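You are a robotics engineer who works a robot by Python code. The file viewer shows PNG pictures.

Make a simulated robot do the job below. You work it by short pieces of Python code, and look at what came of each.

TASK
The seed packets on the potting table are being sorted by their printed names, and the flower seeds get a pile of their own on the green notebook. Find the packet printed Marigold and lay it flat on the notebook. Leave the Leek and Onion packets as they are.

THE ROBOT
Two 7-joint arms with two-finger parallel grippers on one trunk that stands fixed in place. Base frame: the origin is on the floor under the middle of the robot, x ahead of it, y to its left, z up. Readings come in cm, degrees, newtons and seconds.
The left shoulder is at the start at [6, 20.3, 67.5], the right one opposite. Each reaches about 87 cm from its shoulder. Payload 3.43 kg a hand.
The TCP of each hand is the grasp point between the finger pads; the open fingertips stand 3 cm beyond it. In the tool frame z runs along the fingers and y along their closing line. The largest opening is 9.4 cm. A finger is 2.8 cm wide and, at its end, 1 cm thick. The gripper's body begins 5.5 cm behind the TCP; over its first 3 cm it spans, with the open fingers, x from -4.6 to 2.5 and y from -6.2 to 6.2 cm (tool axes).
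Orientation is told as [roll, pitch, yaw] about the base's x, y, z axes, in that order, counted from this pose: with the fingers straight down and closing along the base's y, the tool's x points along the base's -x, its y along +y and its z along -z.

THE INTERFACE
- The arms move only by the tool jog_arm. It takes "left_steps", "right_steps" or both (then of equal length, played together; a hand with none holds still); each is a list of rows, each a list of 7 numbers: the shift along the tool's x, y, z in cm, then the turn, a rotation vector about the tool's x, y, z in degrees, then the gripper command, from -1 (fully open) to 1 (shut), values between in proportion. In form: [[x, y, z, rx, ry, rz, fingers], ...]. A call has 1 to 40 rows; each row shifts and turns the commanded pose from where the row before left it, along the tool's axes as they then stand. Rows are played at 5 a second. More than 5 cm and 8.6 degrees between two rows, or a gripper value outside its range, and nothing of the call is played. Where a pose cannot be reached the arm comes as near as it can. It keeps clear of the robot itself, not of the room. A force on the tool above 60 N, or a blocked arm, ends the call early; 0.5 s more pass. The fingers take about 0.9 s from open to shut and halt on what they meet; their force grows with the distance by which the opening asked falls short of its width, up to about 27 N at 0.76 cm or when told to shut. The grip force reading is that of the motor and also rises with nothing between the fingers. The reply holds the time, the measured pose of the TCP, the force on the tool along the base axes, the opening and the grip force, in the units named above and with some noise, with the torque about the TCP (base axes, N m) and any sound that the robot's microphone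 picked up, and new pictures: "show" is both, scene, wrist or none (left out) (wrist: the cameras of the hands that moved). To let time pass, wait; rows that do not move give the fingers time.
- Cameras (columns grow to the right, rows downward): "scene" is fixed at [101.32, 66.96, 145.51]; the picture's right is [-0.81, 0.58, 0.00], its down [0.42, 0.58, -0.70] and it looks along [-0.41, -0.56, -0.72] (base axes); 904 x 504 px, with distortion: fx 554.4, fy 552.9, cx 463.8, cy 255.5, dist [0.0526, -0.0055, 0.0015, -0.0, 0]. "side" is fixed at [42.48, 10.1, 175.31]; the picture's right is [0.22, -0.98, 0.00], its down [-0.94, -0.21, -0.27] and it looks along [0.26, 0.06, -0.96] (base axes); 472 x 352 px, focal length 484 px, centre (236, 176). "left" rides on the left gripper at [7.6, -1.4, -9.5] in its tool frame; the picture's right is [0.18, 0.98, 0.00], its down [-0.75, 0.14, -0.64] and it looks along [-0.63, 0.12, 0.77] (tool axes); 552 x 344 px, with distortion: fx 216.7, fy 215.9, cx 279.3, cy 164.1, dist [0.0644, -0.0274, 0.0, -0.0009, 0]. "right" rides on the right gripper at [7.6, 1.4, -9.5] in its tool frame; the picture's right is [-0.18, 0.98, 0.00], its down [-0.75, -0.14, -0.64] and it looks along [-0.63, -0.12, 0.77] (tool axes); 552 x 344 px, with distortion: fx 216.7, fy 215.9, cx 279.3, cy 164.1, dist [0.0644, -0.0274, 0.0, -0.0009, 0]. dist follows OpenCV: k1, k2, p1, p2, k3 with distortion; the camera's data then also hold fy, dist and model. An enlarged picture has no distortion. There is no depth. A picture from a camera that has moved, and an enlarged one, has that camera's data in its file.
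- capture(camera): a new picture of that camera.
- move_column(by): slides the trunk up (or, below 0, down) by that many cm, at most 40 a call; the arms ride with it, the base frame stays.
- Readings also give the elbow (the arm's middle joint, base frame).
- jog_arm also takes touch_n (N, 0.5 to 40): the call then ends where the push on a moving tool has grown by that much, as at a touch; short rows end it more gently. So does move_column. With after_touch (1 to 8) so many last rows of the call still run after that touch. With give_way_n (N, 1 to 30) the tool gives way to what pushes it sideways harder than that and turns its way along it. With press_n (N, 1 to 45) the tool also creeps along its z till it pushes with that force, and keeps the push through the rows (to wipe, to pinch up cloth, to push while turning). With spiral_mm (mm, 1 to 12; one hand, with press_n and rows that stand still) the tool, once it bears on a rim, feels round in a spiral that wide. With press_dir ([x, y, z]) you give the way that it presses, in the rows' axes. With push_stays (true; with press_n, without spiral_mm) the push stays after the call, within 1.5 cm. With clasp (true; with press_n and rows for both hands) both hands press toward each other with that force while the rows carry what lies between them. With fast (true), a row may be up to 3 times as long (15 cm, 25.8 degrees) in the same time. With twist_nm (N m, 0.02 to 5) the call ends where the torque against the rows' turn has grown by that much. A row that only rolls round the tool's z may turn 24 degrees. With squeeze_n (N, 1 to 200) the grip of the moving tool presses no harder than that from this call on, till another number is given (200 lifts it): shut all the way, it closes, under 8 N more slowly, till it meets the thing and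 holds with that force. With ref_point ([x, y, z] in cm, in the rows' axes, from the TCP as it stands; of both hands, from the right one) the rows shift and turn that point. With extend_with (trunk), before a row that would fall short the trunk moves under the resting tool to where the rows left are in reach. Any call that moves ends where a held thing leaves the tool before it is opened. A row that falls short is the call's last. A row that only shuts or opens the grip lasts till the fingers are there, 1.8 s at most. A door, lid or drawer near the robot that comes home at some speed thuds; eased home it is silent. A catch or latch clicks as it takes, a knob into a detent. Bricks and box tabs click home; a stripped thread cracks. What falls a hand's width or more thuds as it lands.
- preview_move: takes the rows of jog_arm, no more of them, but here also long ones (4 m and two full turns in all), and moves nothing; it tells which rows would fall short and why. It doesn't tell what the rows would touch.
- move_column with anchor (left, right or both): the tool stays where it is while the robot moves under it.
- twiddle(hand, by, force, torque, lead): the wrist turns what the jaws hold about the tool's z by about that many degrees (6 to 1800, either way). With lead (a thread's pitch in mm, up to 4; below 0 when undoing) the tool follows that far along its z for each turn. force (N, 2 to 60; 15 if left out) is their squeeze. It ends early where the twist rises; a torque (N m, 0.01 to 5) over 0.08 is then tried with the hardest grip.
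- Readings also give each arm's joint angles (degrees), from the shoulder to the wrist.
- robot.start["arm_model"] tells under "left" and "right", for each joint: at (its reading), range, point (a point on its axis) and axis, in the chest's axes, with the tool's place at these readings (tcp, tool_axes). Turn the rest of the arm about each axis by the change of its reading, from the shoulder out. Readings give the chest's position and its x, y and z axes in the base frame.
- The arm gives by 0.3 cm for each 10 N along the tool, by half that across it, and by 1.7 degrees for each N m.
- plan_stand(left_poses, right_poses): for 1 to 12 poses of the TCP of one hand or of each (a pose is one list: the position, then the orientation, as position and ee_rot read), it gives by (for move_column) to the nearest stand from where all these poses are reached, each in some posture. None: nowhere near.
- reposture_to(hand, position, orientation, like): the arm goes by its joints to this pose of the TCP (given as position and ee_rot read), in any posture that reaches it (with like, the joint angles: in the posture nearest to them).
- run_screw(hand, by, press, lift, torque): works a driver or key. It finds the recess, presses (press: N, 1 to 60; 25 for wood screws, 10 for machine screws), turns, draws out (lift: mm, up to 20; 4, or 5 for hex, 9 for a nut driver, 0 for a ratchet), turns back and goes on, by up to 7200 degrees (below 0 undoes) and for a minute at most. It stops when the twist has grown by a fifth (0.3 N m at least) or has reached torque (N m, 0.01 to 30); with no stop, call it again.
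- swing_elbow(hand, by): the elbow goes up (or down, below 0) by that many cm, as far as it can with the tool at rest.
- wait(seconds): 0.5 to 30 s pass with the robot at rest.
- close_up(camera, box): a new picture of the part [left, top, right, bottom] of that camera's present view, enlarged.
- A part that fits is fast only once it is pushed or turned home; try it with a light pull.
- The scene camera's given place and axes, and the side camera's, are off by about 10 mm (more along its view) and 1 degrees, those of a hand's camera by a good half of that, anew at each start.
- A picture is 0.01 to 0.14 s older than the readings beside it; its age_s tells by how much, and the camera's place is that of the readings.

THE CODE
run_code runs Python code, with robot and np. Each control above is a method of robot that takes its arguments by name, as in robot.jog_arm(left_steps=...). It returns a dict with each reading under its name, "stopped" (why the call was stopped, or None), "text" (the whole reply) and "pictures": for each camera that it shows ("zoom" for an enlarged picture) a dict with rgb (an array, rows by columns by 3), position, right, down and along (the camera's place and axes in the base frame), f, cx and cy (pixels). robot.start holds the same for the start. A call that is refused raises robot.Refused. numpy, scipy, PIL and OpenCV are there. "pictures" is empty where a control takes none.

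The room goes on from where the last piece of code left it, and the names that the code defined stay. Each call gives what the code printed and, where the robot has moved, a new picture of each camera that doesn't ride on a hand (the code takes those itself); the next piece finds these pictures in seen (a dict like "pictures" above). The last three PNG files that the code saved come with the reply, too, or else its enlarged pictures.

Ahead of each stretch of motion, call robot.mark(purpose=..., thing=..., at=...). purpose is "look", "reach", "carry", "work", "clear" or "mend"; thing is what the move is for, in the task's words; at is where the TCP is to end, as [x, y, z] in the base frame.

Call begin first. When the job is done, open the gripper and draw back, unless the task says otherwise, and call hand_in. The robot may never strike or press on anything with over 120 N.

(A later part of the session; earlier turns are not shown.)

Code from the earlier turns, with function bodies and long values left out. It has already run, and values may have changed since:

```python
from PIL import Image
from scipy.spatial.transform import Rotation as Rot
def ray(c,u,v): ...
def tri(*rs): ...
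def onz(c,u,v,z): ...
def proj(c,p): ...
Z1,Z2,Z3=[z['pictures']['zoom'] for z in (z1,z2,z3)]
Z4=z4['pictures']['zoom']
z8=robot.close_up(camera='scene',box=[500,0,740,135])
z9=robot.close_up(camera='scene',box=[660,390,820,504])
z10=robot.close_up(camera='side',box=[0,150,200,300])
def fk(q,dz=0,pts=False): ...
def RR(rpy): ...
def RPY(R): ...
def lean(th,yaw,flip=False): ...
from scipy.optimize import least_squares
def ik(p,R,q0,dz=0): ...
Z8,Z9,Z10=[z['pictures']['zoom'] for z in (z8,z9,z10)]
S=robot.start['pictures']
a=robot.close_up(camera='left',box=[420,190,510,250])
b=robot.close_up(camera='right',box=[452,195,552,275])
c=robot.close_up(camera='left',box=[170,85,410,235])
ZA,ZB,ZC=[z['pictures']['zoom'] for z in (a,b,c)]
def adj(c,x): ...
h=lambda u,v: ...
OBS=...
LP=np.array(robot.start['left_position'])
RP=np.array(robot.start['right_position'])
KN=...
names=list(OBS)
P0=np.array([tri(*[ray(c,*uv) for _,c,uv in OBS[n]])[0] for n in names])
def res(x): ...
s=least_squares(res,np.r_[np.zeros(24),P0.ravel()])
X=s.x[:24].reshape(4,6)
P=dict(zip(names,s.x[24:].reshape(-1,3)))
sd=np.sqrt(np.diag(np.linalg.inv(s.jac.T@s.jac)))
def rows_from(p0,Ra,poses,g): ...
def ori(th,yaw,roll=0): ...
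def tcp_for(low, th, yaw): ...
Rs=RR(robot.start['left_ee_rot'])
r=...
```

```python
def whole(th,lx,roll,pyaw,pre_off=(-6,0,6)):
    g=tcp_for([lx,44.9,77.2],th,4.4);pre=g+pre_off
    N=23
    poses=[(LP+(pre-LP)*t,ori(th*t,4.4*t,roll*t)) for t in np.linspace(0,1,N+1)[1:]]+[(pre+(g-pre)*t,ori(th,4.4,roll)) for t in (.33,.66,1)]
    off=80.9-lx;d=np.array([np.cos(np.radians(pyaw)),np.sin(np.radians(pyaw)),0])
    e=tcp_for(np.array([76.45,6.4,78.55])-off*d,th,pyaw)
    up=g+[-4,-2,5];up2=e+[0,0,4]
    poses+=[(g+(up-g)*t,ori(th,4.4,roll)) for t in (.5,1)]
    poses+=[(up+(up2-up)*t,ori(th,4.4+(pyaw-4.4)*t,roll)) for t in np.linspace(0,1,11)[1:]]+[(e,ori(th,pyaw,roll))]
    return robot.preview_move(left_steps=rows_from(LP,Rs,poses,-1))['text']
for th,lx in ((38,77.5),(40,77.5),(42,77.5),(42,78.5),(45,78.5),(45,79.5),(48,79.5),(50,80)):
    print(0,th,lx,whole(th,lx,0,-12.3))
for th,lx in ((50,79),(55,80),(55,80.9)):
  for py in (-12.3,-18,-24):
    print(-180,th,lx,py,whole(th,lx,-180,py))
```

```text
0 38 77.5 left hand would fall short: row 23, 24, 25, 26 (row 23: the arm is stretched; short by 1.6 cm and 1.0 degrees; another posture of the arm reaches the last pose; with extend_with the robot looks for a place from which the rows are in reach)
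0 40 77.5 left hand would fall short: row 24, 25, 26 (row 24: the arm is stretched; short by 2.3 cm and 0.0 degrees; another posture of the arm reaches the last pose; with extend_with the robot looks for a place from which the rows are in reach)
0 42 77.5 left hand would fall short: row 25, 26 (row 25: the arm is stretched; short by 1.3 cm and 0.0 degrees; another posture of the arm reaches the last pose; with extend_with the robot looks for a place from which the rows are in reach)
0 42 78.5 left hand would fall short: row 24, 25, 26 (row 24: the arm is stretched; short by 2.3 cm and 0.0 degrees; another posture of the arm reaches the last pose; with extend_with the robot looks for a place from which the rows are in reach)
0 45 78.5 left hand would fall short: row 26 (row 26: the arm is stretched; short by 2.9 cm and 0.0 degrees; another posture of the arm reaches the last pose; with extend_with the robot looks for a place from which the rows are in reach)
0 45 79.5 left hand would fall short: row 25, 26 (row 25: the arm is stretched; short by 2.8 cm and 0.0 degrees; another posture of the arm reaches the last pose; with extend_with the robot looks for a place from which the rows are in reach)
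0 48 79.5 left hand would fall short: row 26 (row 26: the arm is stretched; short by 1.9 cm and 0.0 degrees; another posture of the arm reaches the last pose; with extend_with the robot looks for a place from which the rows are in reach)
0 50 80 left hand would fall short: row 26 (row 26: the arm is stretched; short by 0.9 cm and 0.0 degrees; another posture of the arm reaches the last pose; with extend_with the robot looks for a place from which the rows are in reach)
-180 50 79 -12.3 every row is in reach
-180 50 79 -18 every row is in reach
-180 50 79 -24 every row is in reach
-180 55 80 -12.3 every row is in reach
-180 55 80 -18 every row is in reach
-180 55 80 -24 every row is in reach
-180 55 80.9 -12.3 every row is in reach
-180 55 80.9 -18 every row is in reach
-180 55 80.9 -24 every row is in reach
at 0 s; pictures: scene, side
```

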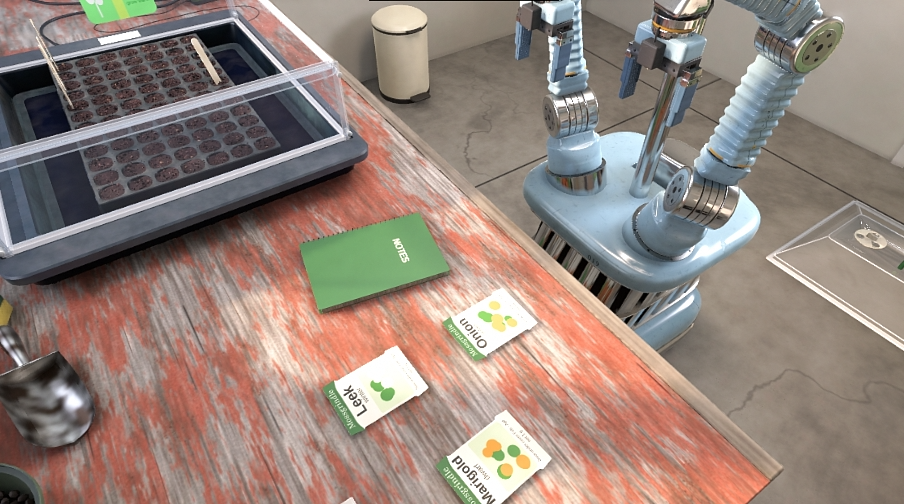

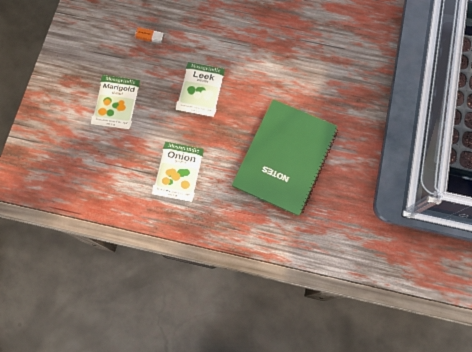

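```python
def ease(N,a=4,b=None):
    b=a if b is None else b
    v=np.array([min(1,(i+1)/(a+1),(N-i)/(b+1)) for i in range(N)]);return np.cumsum(v)/v.sum()
TH=55;YAW=4.4
G=tcp_for([80.2,44.95,77.2],TH,YAW)
dirv=lambda y:np.array([np.cos(np.radians(y)),np.sin(np.radians(y)),0])
PRE=G-2.5*dirv(YAW)+[0,0,4.0]
ts=ease(28,3,4)
def pth(t):
    p=LP+(PRE-LP)*t;p[2]=LP[2]+(PRE[2]-LP[2])*t**2;return p
poses=[(pth(t),ori(TH*t,YAW*t,-180*t)) for t in ts]
rows=rows_from(LP,Rs,poses,-1)
print(np.max([np.linalg.norm(r[:3]) for r in rows]),np.max([np.linalg.norm(r[3:6]) for r in rows]))
pv=robot.preview_move(left_steps=rows_from(LP,Rs,poses+[(PRE+(G-PRE)*t,ori(TH,YAW,-180)) for t in (.25,.5,.75,1,1.1)],-1))
print(pv['text'])
if 'every row is in reach' in pv['text']:
    robot.mark(purpose='reach',thing='Marigold packet',at=[float(v) for v in G])
    r=robot.jog_arm(left_steps=rows,show='wrist');print(r['text'])
    W1=r['pictures']['left'];r1=r
    Image.fromarray(W1['rgb']).resize((1104,688),Image.LANCZOS).save('a.png')
```

```text
2.502844238067258 7.853240622699714
every row is in reach
clock: 7.7
left_position: [75.72, 44.62, 84.22]
left_ee_rot: [-0.1, 55.2, -176.0]
left_force: [-0.1, 0.4, -0.7]
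left_wrist_torque: [0.01, 0.01, -0.01]
left_width: 9.38
left_gripper_force: 0.2
left_joint angles: [22.3, 38.9, 25.2, 41.1, -30.0, 44.6, 172.4]
left_elbow: [29.23, 35.98, 87.85]
right_position: [30.32, -7.8, 94.75]
right_ee_rot: [0.0, 0.1, 0.0]
right_force: [-0.6, -0.3, 0.6]
right_wrist_torque: [0.0, -0.04, -0.02]
right_width: 9.42
right_gripper_force: 0.1
right_joint angles: [-69.7, 3.9, -21.9, 80.7, -12.7, 110.2, 44.8]
right_elbow: [9.31, -27.39, 101.28]
left joints allow a turn about the tool's z of: [350.0, 0.0]
trunk travel left (down, up): [-23.0, 2.0]
chest position: [0.27, 0.12, 67.37]
chest axes: [[1.0, 0.0, -0.0022], [0.0, 1.0, -0.0008], [0.0022, 0.0008, 1.0]]
at 8 s; pictures: scene, side, a.png
```

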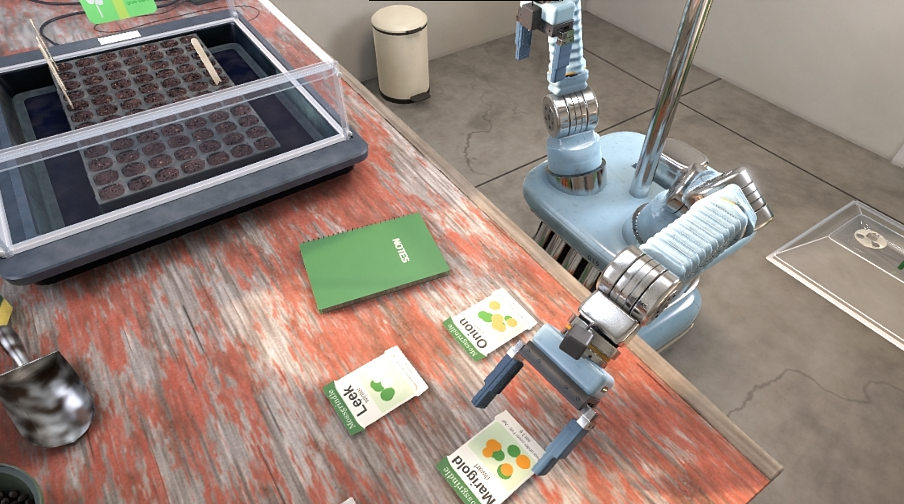

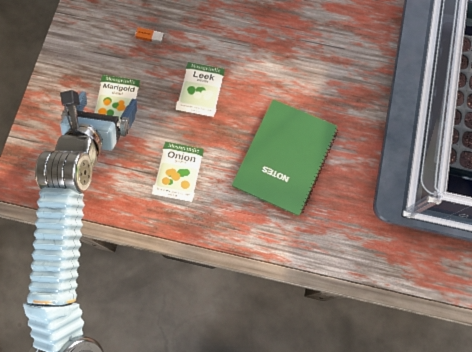

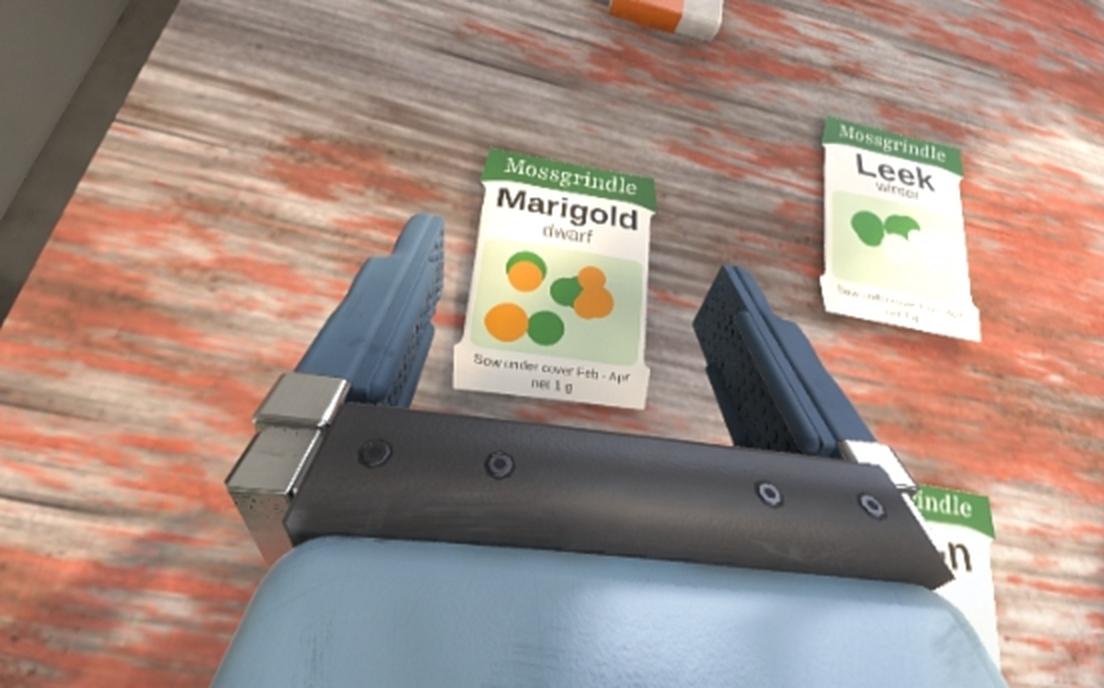

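```python
a=robot.close_up(camera='left',box=[165,62,405,212])
b=robot.close_up(camera='scene',box=[410,370,650,504])
c=robot.close_up(camera='side',box=[55,65,160,145])
ZD,ZE,ZF=[z['pictures']['zoom'] for z in (a,b,c)]
for n,z,k in zip('abc',(ZD,ZE,ZF),(2,1,2)):
    Image.fromarray(z['rgb']).resize((z['rgb'].shape[1]*k,z['rgb'].shape[0]*k),Image.LANCZOS).save(n+'.png')
p1=np.array(r1['left_position']);R1=RR(r1['left_ee_rot'])
print(PRE,p1,np.degrees(Rot.from_matrix(R1@ori(TH,YAW,-180).T).as_rotvec()))
for fx in (1.4,-1.4):
    for fy in (-4.7,4.7):
        q=p1+R1@[fx,fy,3];print(fx,fy,q,proj(adj(ZE,X[0]),q),2*proj(adj(ZF,X[1]),q))
```

```text
[76.06 44.63 84.07] [75.72 44.62 84.22] [ 0.07 -0.2  -0.32]
1.4 -4.7 [78.64 49.54 83.66] [477.46 343.15] [270.73 262.32]
1.4 4.7 [79.31 40.16 83.65] [272.62 122.65] [664.66 315.4 ]
-1.4 -4.7 [77.05 49.43 81.36] [506.79 342.83] [284.19 365.03]
-1.4 4.7 [77.71 40.05 81.35] [306.78 129.78] [671.24 417.52]
at 8 s; pictures: a.png, b.png, c.png
```

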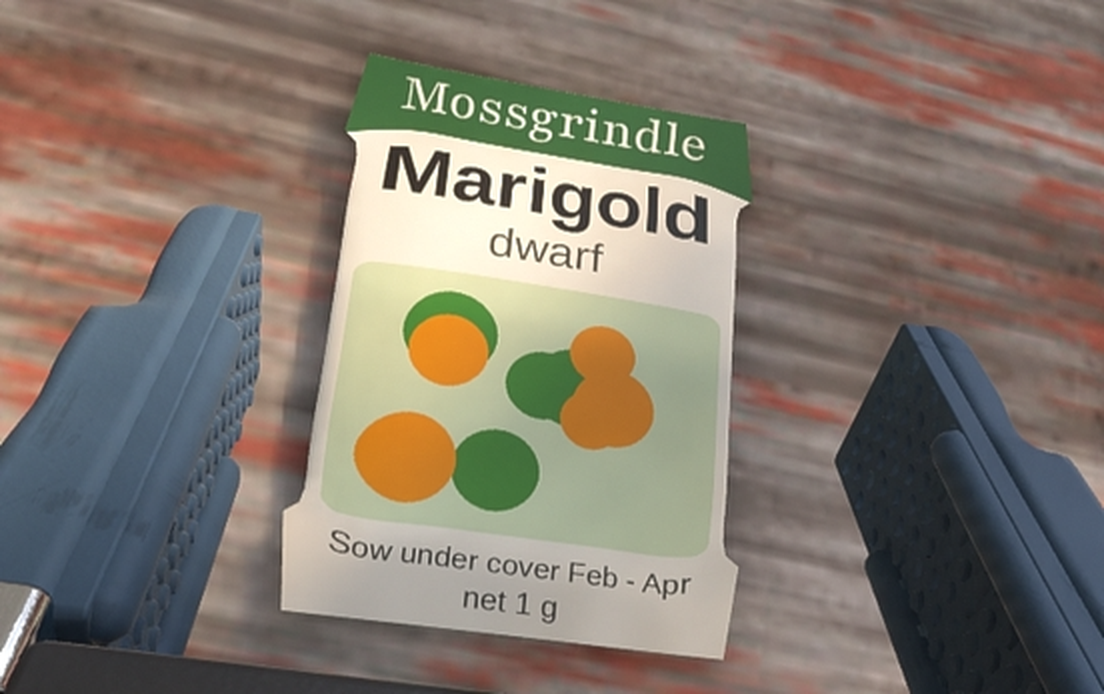

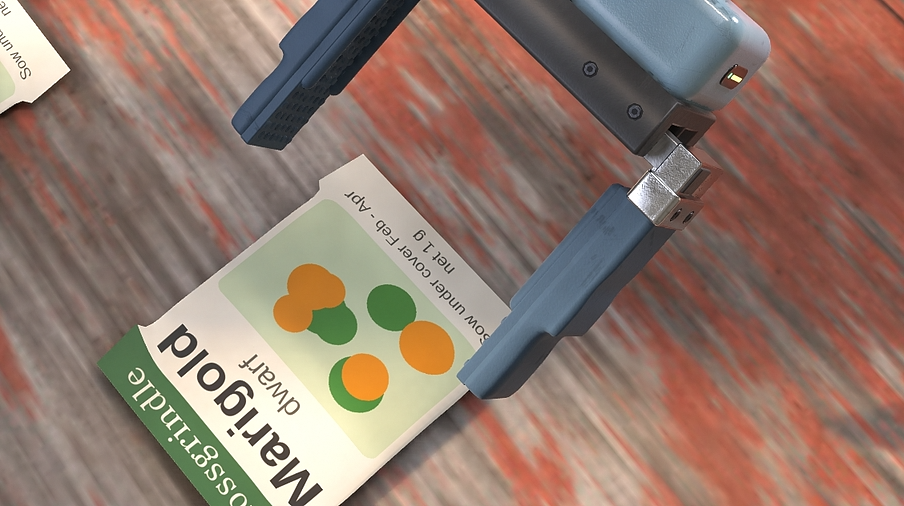

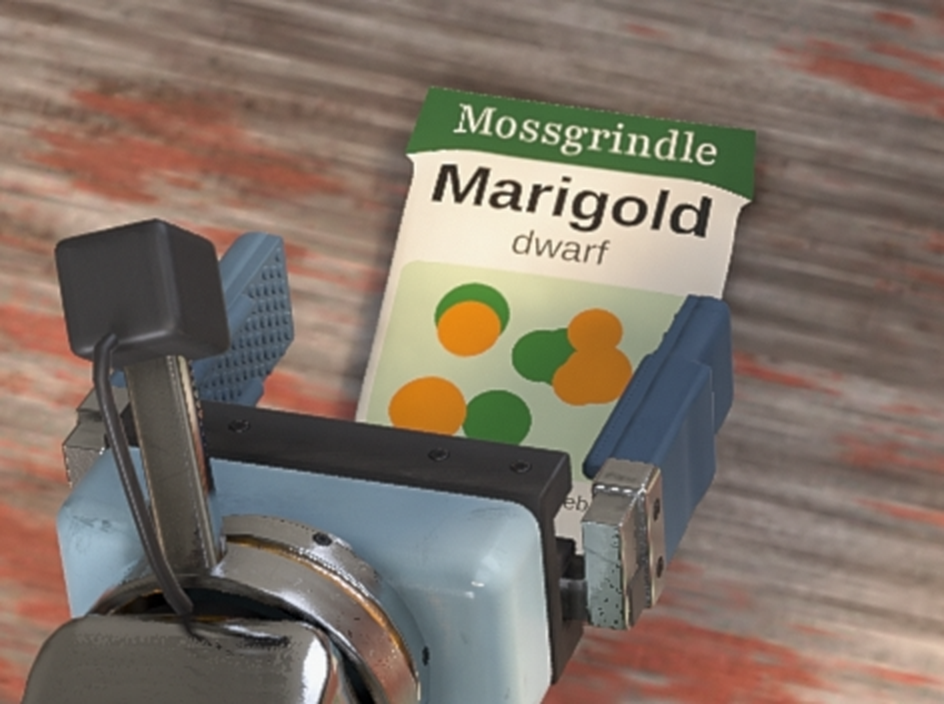

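```python
def adj2(i,c,X):
    if i<2: return adj(c,X[i])
    B=np.array([c['right'],c['down'],c['along']]).T
    return adj(c,np.r_[B@X[i][:3],B@X[i][3:]])
OB2={k:list(v) for k,v in OBS.items()}
OB2['mTL']+=[(2,ZD,h(370,53)),(1,ZF,h(430,87))]
OB2['mTR']+=[(2,ZD,h(746,124)),(1,ZF,h(756,130)),(0,ZE,(97,360))]
OB2['mBR']+=[(2,ZD,h(723,660)),(0,ZE,(363,154))]
OB2['mBL']+=[(2,ZD,h(280,608))]
OB2['lBR']+=[(2,W1,h(980.5,340))]
OB2['oTR']+=[(2,W1,h(988,494))]
Rr=RR(robot.start['right_ee_rot'])
KN2=[(0,Z8,LP,Rs,(-1,-1),(464,368)),(0,Z8,LP,Rs,(1,-1),(504,351)),(0,Z8,RP,Rr,(-1,-1),(74,222)),(0,Z8,RP,Rr,(1,-1),(115,208)),
(2,ZD,p1,R1,(1,-1),h(261,213)),(2,ZD,p1,R1,(1,1),h(904,323)),(2,ZD,p1,R1,(-1,1),h(836,459)),
(0,ZE,p1,R1,(1,1),(247,144)),(0,ZE,p1,R1,(-1,1),(281,150)),(0,ZE,p1,R1,(1,-1),(457,377)),
(1,ZF,p1,R1,(1,-1),h(281,238)),(1,ZF,p1,R1,(-1,-1),h(293,338)),(1,ZF,p1,R1,(1,1),h(687,295))]
def res2(x):
    X=x[:24].reshape(4,6);w,o,L=x[24:27];P=dict(zip(names,x[27:].reshape(-1,3)));r=[]
    r+=list((X/np.array([[.8]*6,[.8]*6,[.4]*6,[.4]*6])).ravel())+[(w-1.4)/.1,(o-4.7)/.1,(L-3)/.5]
    for n in names:
        for i,c,uv in OB2[n]:
            r+=list((proj(adj2(i,c,X),P[n])-uv)/c['f']/(0.001 if i<2 else 0.003))
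    for i,c,p,R,sg,uv in KN2:
        q=p+R@[sg[0]*w,sg[1]*o,L]
        r+=list((proj(adj2(i,c,X),q)-uv)/c['f']*np.linalg.norm(q-c['position'])/0.08)
    zs=np.array([P[n][2] for n in names if n[0] in 'mol']);r+=list((zs-zs.mean())/0.1)
    zn=np.array([P[n][2] for n in names if n[0]=='n']);r+=list((zn-zn.mean())/0.1)
    r.append((P['tc1'][2]-zs.mean()+0.5)/0.3)
    return np.array(r)
s=least_squares(res2,np.r_[np.zeros(24),1.4,4.7,3,P0.ravel()])
X2=s.x[:24].reshape(4,6);P=dict(zip(names,s.x[27:].reshape(-1,3)))
sd=np.sqrt(np.diag(np.linalg.inv(s.jac.T@s.jac)))
print(s.cost,X2,s.x[24:27],sd[24:27])
for i,n in enumerate(names): print(n,P[n],sd[27+3*i:30+3*i])
MC=np.mean([P[n] for n in names if n[0]=='m'],0);NC=np.mean([P[n] for n in names if n[0]=='n'],0)
d=P['mTL']+P['mTR']-P['mBL']-P['mBR'];MY=np.degrees(np.arctan2(d[1],d[0]))
d=P['nTL']+P['nTR']-P['nBL']-P['nBR'];NY=np.degrees(np.arctan2(d[1],d[0]))
FW,FO,FL=s.x[24:27]
print(MC,MY,NC,NY,'low corner now',p1+R1@[-FW,0,FL])
cD=adj2(2,ZD,X2)
print('body',onz(cD,*h(333,300),MC[2]+.1),onz(cD,*h(733,370),MC[2]+.1))
```

```text
21.333313614672267 [[-1.56 -0.92 -0.82  0.7  -0.15  0.9 ]
 [ 0.71  0.37 -1.15 -0.17 -0.17  0.15]
 [-0.75 -0.34 -0.9  -0.22  0.13  0.23]
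 [-0.18  0.19  0.24 -0.03 -0.29  0.03]] [1.36 4.81 3.37] [0.03 0.03 0.24]
mBR [74.77 40.41 78.03] [0.19 0.05 0.18]
mBL [74.13 48.66 78.07] [0.2  0.06 0.19]
mTR [86.34 41.34 78.1 ] [0.21 0.05 0.17]
mTL [85.76 49.58 78.09] [0.24 0.07 0.19]
nTL [88.01 11.97 78.82] [0.19 0.17 0.22]
nTR [84.87 -2.48 78.81] [0.17 0.23 0.23]
nBR [64.33  1.8  78.76] [0.16 0.2  0.23]
nBL [67.46 16.36 78.8 ] [0.17 0.14 0.22]
oBR [62.5  23.62 78.04] [0.17 0.11 0.2 ]
oBL [62.25 31.95 78.04] [0.18 0.09 0.19]
oTR [74.03 24.   78.08] [0.17 0.11 0.18]
oTL [73.81 32.21 78.07] [0.19 0.09 0.19]
lBR [81.54 23.6  78.04] [0.18 0.11 0.18]
tc1 [54.39 65.07 77.54] [0.2  0.14 0.29]
tc2 [51.51 64.98 77.47] [0.2  0.14 0.31]
[80.25 45.   78.07] 4.554877329566959 [76.17  6.91 78.8 ] -11.92059968931658 low corner now [77.71 44.77 81.18]
body [80.11 49.06 78.17] [80.53 40.97 78.17]
at 8 s; pictures: none, as the robot has not moved
```

```python
f=dirv(MY)
offs=[0.5*f+[0,0.01,-0.3],1.1*f+[0,0.02,-0.9],1.55*f+[0,0.03,-1.5],1.8*f+[0,0.03,-2.1],1.9*f+[0,0.03,-2.6],1.9*f+[0,0.03,-2.9]]
for i in range(14): offs.append(offs[-1]+[0,0,-0.12])
offs.append(offs[-1]+[0,0,0.1])
rows=rows_from(p1,R1,[(p1+o,R1) for o in offs],-1)
pv=robot.preview_move(left_steps=rows);print(pv['text'])
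if 'every row is in reach' in pv['text']:
    robot.mark(purpose='reach',thing='Marigold packet',at=[float(v) for v in p1+1.9*f+[0,0,-3.6]])
    r2=robot.jog_arm(left_steps=rows,touch_n=3,after_touch=1,show='wrist');print(r2['text'])
    p2=np.array(r2['left_position']);R2=RR(r2['left_ee_rot']);print('low',p2+R2@[-FW,0,FL])
    a=robot.close_up(camera='left',box=[165,62,405,212])
    b=robot.close_up(camera='scene',box=[410,370,650,504])
    c=robot.close_up(camera='side',box=[55,65,160,145])
    for n,z,k in zip('abc',(a,b,c),(2,1,2)):
        z=z['pictures']['zoom'];Image.fromarray(z['rgb']).resize((z['rgb'].shape[1]*k,z['rgb'].shape[0]*k),Image.LANCZOS).save(n+'.png')
```

```text
every row is in reach
clock: 11.6
left_position: [77.77, 44.74, 80.98]
left_ee_rot: [-0.1, 55.1, -175.9]
left_force: [-0.3, 0.4, -0.4]
left_wrist_torque: [-0.01, -0.01, -0.03]
left_width: 9.38
left_gripper_force: 0.0
left_joint angles: [22.0, 43.2, 24.2, 38.6, -29.7, 42.4, 171.4]
left_elbow: [30.71, 36.01, 86.07]
right_position: [30.34, -7.8, 94.74]
right_ee_rot: [0.0, 0.1, 0.0]
right_force: [-0.1, -0.5, 0.1]
right_wrist_torque: [-0.02, 0.01, -0.01]
right_width: 9.42
right_gripper_force: 0.1
right_joint angles: [-69.7, 3.9, -21.9, 80.7, -12.7, 110.2, 44.8]
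right_elbow: [9.31, -27.39, 101.28]
left joints allow a turn about the tool's z of: [350.0, 0.0]
a touch in row 13; it went on from row 21
trunk travel left (down, up): [-23.0, 2.0]
chest position: [0.28, 0.12, 67.37]
chest axes: [[1.0, 0.0, -0.0024], [0.0, 1.0, -0.0009], [0.0024, 0.0009, 1.0]]
low [79.76 44.89 77.94]
at 12 s; pictures: scene, side, a.png, b.png, c.png
```

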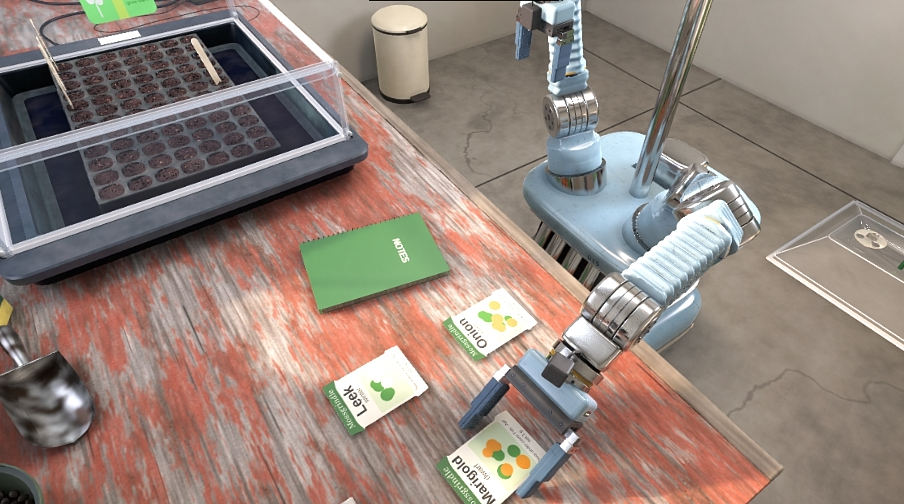

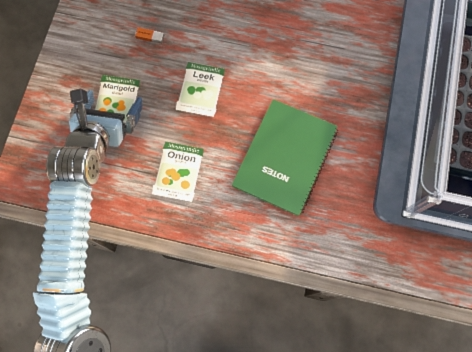

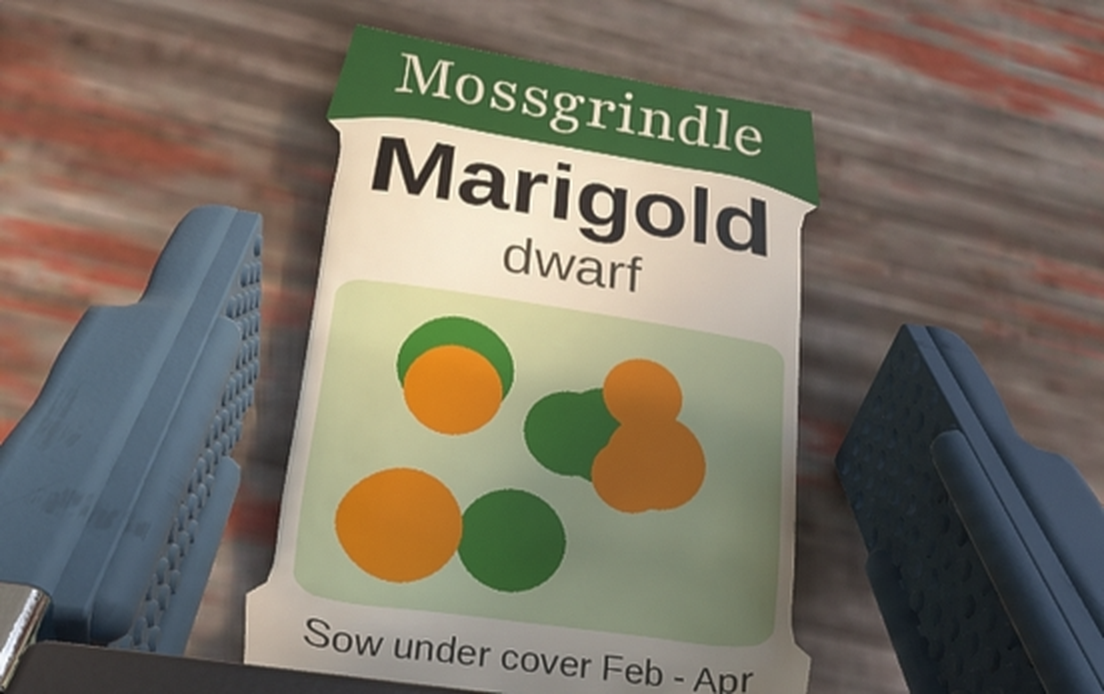

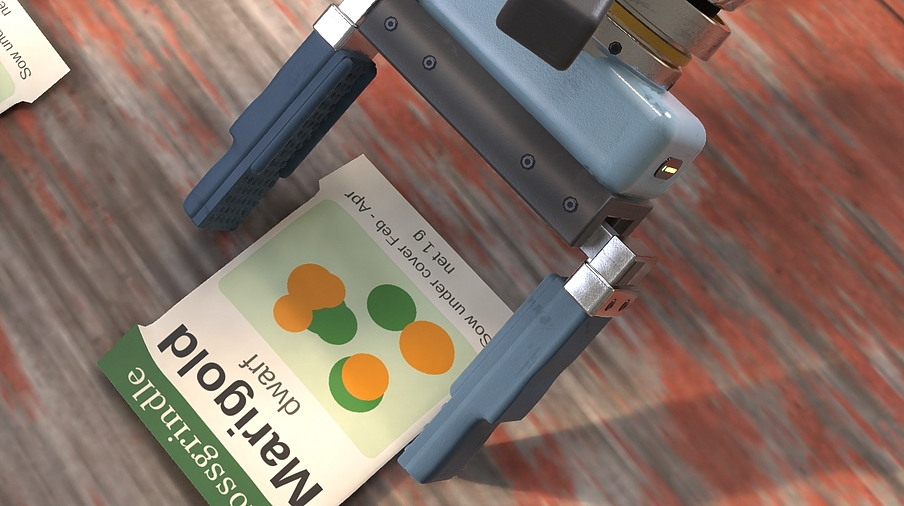

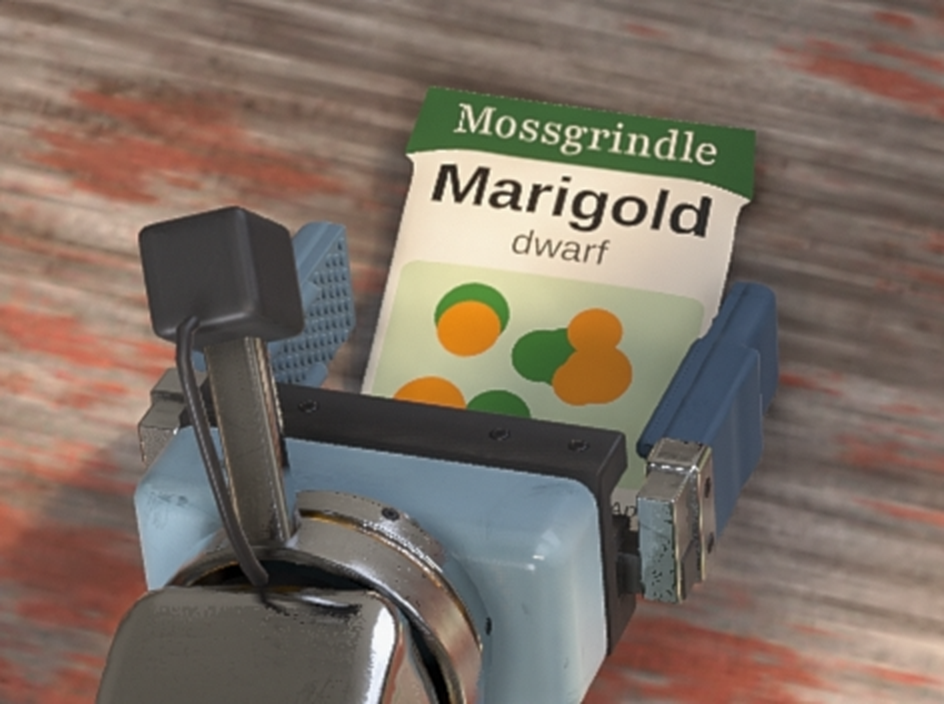

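```python
robot.mark(purpose='reach',thing='Marigold packet',at=[float(v) for v in p2+[0,0,-0.18]])
rows=rows_from(p2,R2,[(p2+[0,0,-0.18],R2)],-1)+[[0,0,0,0,0,0,1]]*3
r3=robot.jog_arm(left_steps=rows,squeeze_n=10);print(r3['text'])
p3=np.array(r3['left_position']);R3=RR(r3['left_ee_rot']);print('low',p3+R3@[-FW,0,FL])
def shots(*spec):
    out=[]
    for n,(cam,box) in zip('abc',spec):
        z=robot.close_up(camera=cam,box=box)['pictures']['zoom'];k=1 if cam=='scene' else 2
        Image.fromarray(z['rgb']).resize((z['rgb'].shape[1]*k,z['rgb'].shape[0]*k),Image.LANCZOS).save(n+'.png');out.append(z)
    return out
o3=shots(('left',[165,62,405,212]),('scene',[420,400,600,504]))
```

```text
clock: 17.7
left_position: [77.76, 44.59, 80.78]
left_ee_rot: [-0.2, 55.1, -175.8]
left_force: [0.1, 0.0, 3.7]
left_mean force: [-0.38, 0.17, 3.14]
left_wrist_torque: [-0.05, -0.09, -0.03]
left_width: 1.64
left_gripper_force: 2.3
left_joint angles: [21.9, 43.0, 23.8, 39.3, -29.6, 41.9, 171.8]
left_elbow: [30.4, 35.89, 86.22]
right_position: [30.31, -7.83, 94.75]
right_ee_rot: [0.0, 0.1, 0.0]
right_force: [0.4, -0.2, -0.2]
right_mean force: [0.23, -0.1, 0.2]
right_wrist_torque: [0.0, 0.0, 0.03]
right_width: 9.42
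right_gripper_force: 0.0
right_joint angles: [-69.7, 4.0, -21.9, 80.7, -12.7, 110.2, 44.8]
right_elbow: [9.31, -27.39, 101.28]
left joints allow a turn about the tool's z of: [350.0, 0.0]
trunk travel left (down, up): [-23.0, 2.0]
chest position: [0.25, 0.1, 67.38]
chest axes: [[1.0, 0.0, -0.0019], [0.0, 1.0, -0.0005], [0.0019, 0.0005, 1.0]]
low [79.75 44.75 77.74]
at 18 s; pictures: scene, side, a.png, b.png
```

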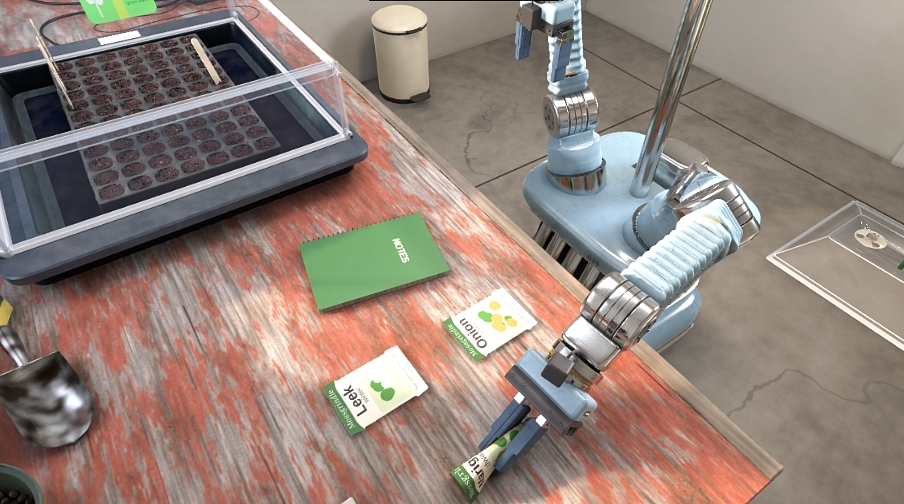

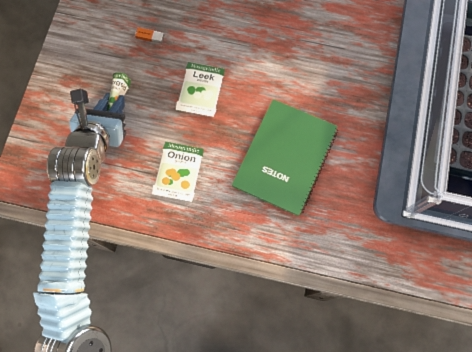

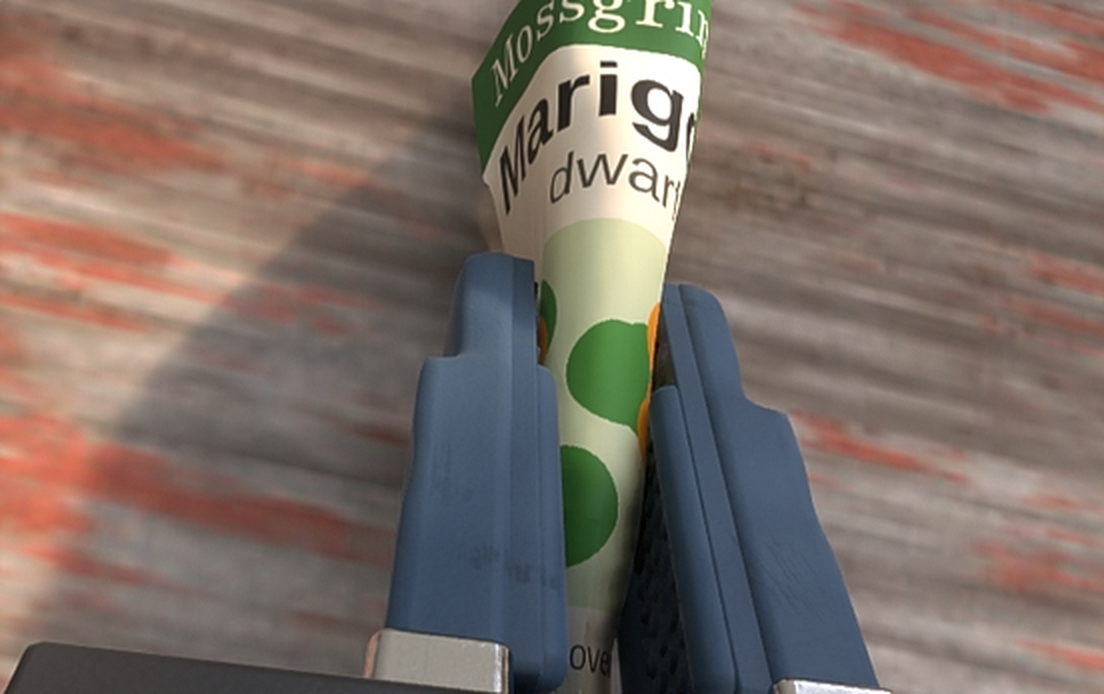

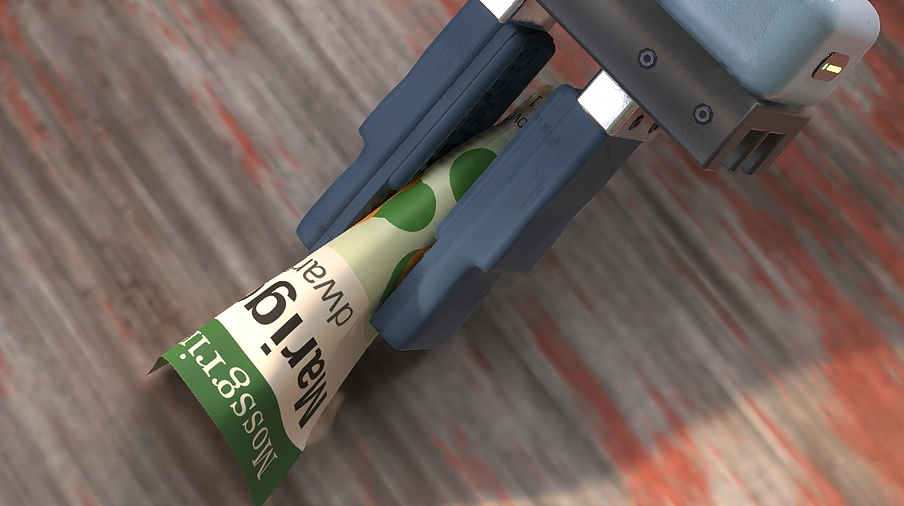

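```python
c=robot.capture(camera='left');print(c['text']);print(c.keys())
o4=shots(('left',[150,20,430,230]),('side',[80,60,160,120]),('scene',[430,410,560,504]))
```

```text
taken
dict_keys(['stopped', 'text', 'taken', 'pictures'])
at 18 s; pictures: a.png, b.png, c.png
```

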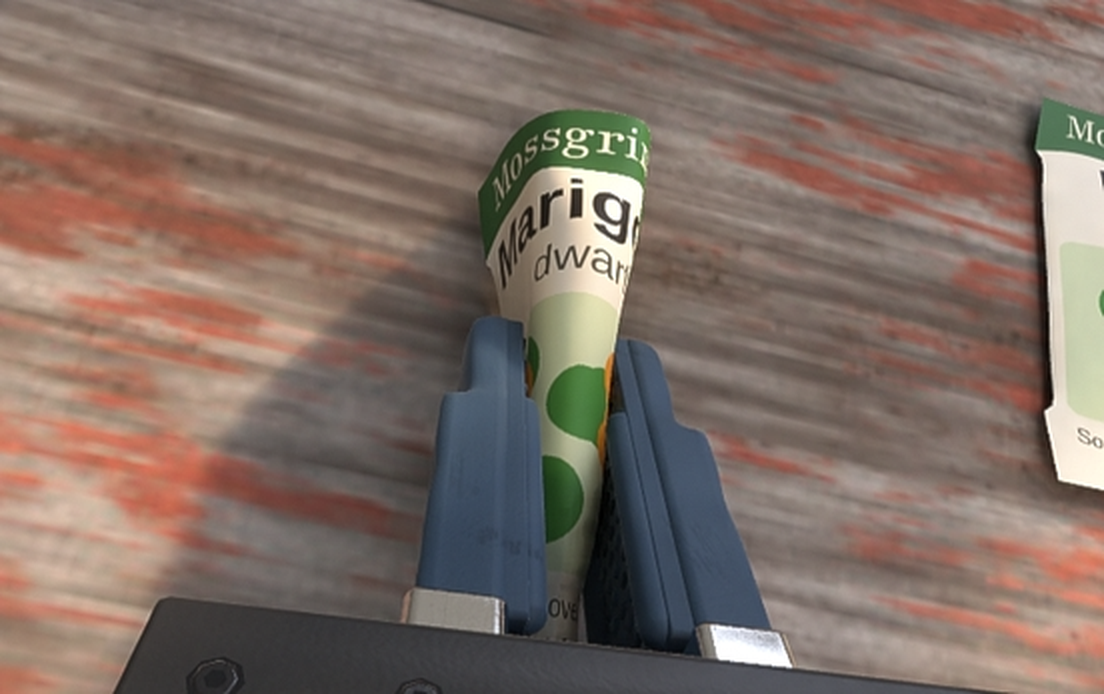

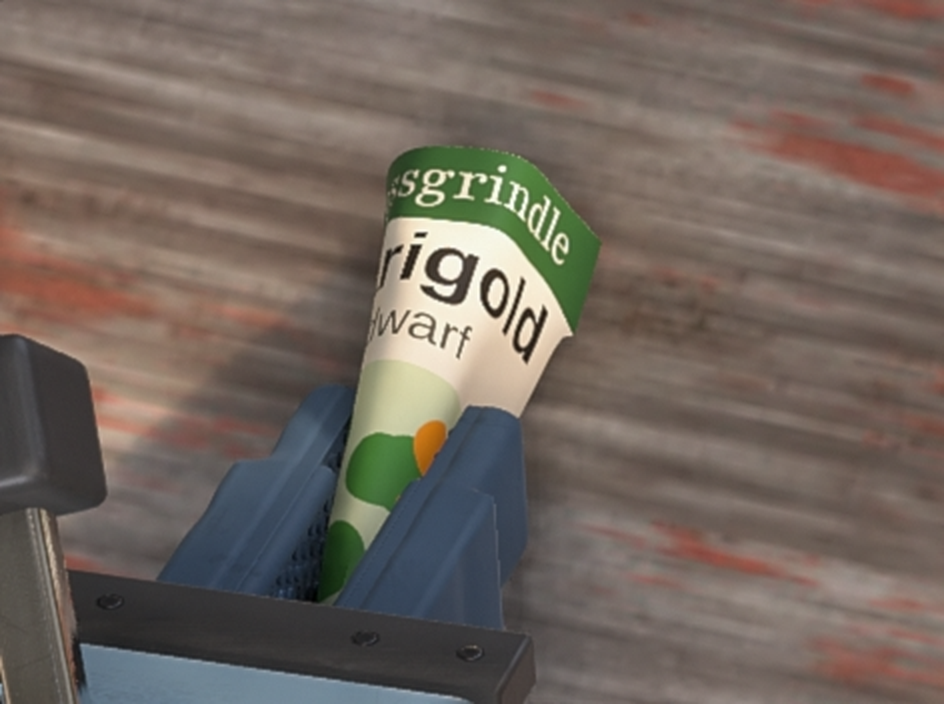

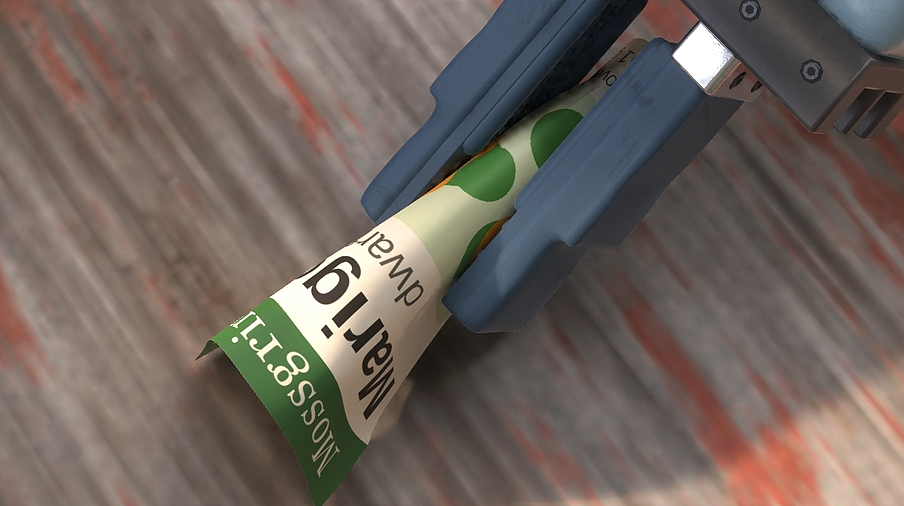

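```python
GH=1-2*1.35/9.4
PY=NY
Rpl=ori(TH,PY,-180)
lowT=np.array([NC[0],NC[1],78.8])-0.5*dirv(PY)
E=lowT-Rpl@[-FW,0,FL];print(E)
offs=[[0,0,0.3],[-0.15,0,1.0],[-0.5,-0.1,2.1],[-1.0,-0.4,3.3],[-1.5,-0.9,4.2],[-1.8,-1.4,4.6]]
rows=rows_from(p3,R3,[(p3+o,R3) for o in offs],GH)
pv=robot.preview_move(left_steps=rows);print(pv['text'])
if 'every row is in reach' in pv['text']:
    robot.mark(purpose='carry',thing='Marigold packet',at=[float(v) for v in E])
    r4=robot.jog_arm(left_steps=rows);print(r4['text'])
    p4=np.array(r4['left_position']);R4=RR(r4['left_ee_rot'])
    o5=shots(('left',[150,20,430,230]),('scene',[410,370,650,504]))
```

```text
[73.73  7.42 81.85]
every row is in reach
clock: 19.4
left_position: [76.02, 43.32, 85.27]
left_ee_rot: [-0.1, 55.1, -175.8]
left_force: [0.4, -0.3, -0.3]
left_wrist_torque: [0.01, 0.0, 0.02]
left_width: 1.46
left_gripper_force: 2.8
left_joint angles: [19.3, 39.0, 22.6, 39.1, -29.3, 46.2, 173.3]
left_elbow: [29.4, 35.04, 88.34]
right_position: [30.34, -7.81, 94.75]
right_ee_rot: [0.0, 0.1, 0.0]
right_force: [0.3, -0.3, -0.3]
right_wrist_torque: [-0.01, -0.01, 0.0]
right_width: 9.42
right_gripper_force: 0.1
right_joint angles: [-69.7, 4.0, -21.9, 80.7, -12.7, 110.2, 44.8]
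right_elbow: [9.31, -27.39, 101.28]
left joints allow a turn about the tool's z of: [350.0, 0.0]
trunk travel left (down, up): [-23.0, 2.0]
chest position: [0.28, 0.12, 67.37]
chest axes: [[1.0, 0.0, -0.0023], [0.0, 1.0, -0.0008], [0.0023, 0.0008, 1.0]]
at 21 s; pictures: scene, side, a.png, b.png
```

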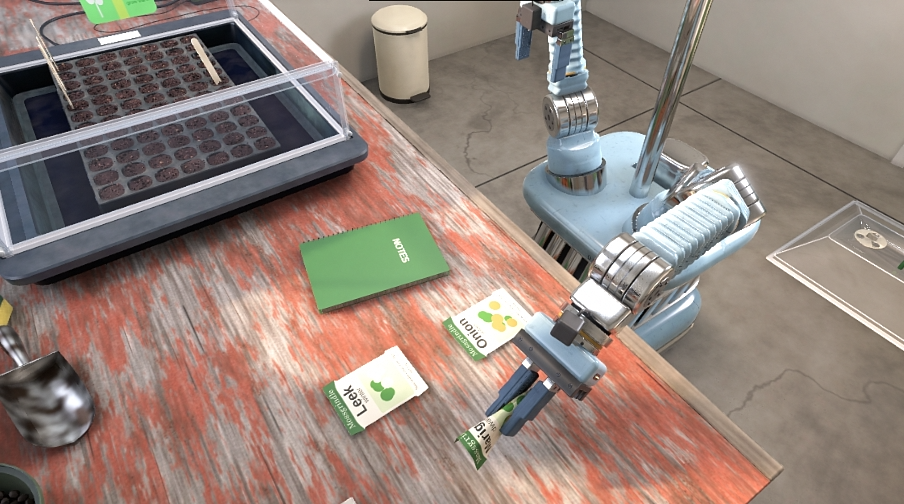

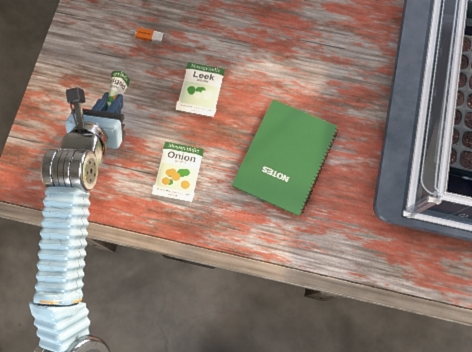

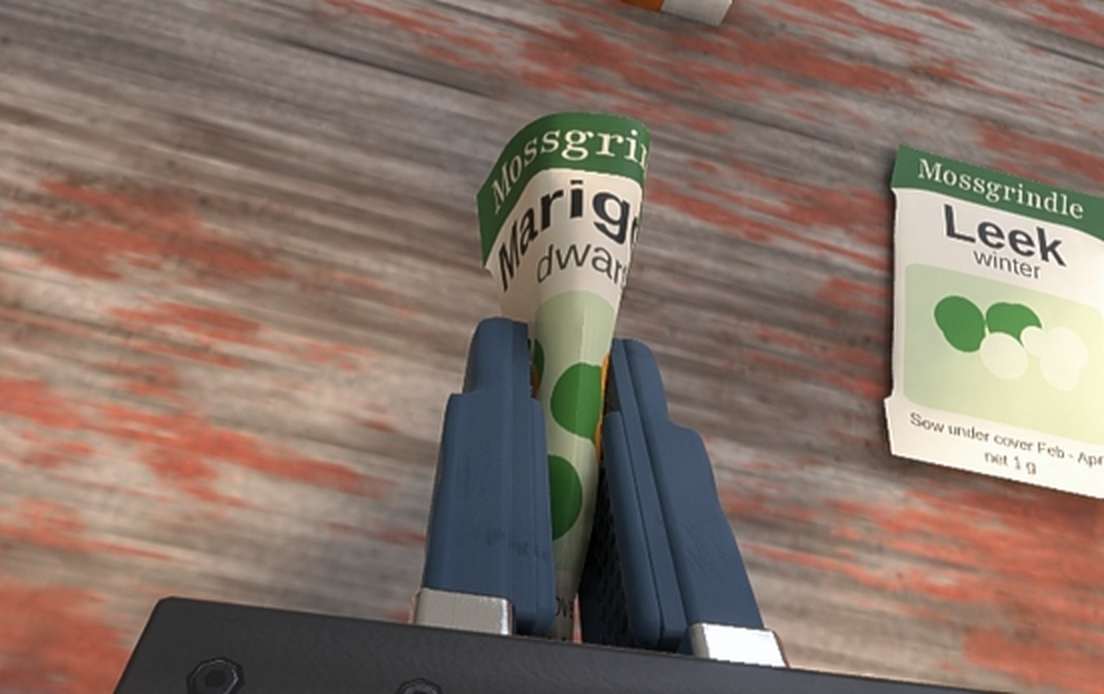

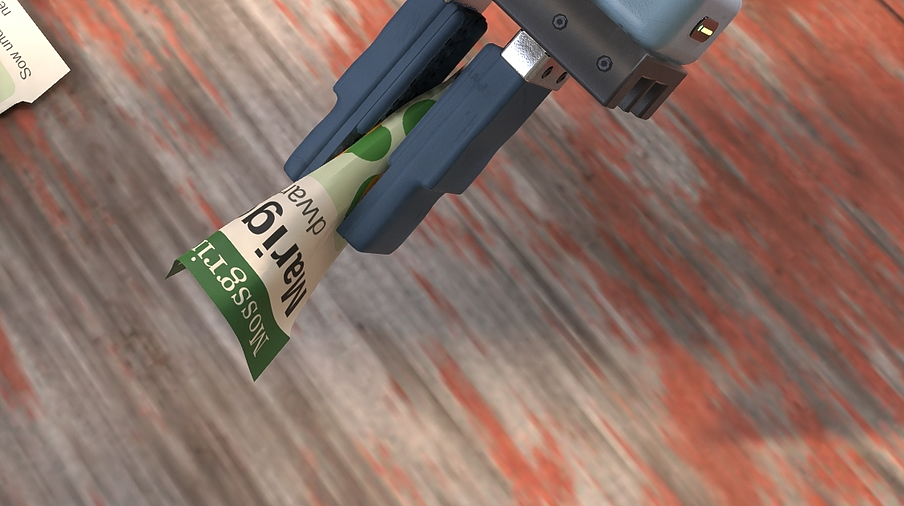

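```python
q4=np.array(r4['left_joint angles'])
def ik7(p,R,q0,q7):
    def f(q):
        a,b=fk(np.r_[q,q7]);return np.r_[a-p,20*Rot.from_matrix(b@R.T).as_rotvec()]
    s=least_squares(f,q0[:6]);return np.r_[s.x,q7],np.linalg.norm(s.fun)
for py in (-12,-16,-20,-25):
    Rp=ori(TH,py,-180);e=np.array([NC[0],NC[1],78.8])-0.5*dirv(py)-Rp@[-FW,0,FL]
    q,err=ik7(e,Rp,q4,171);pts=fk(q,pts=True);print(py,q,round(err,2),'elbow',pts[3],'wrist',pts[5])
def carry(py,N=20):
    Rp=ori(TH,py,-180);e=np.array([NC[0],NC[1],78.8])-0.5*dirv(py)-Rp@[-FW,0,FL]
    end=e+[0,0,1.5];ps=[]
    for t in ease(N,3,5):
        p=p4+(end-p4)*t;p[2]=p4[2]+(end[2]-p4[2])*t**6+1.5*np.sin(np.pi*t)
        ty=1-(1-t)**2
        Ri=Rot.from_rotvec(Rot.from_matrix(Rp@R4.T).as_rotvec()*ty).as_matrix()@R4
        ps.append((p,Ri))
    return ps,e,Rp
for py in (-12,-16):
    ps,e,Rp=carry(py)
    print(py,robot.preview_move(left_steps=rows_from(p4,R4,ps+[(e+[0,0,.7],Rp),(e,Rp),(e+[-2,0,3],Rp),(e+[-5,0,6],Rp),(e+[-8,0,9],Rp)],GH))['text'])
```

```text
-12 [-40.8   39.61 -38.33  70.14  11.01  25.38 171.  ] 0.0 elbow [25.82 15.61 95.44] wrist [57.31 10.92 93.6 ]
-16 [-32.78  36.72 -25.75  69.81   2.8   25.56 171.  ] 0.0 elbow [26.43 18.58 95.35] wrist [57.63 12.22 93.6 ]
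-20 [-23.43  35.1  -11.83  69.07  -5.42  26.67 171.  ] 0.0 elbow [27.19 21.45 94.81] wrist [58.05 13.5  93.6 ]
-25 [-10.66  35.16   7.19  67.55 -16.03  29.42 171.  ] 0.0 elbow [28.35 24.88 93.5 ] wrist [58.69 15.06 93.6 ]
-12 every row is in reach
-16 every row is in reach
at 21 s; pictures: scene, side
```

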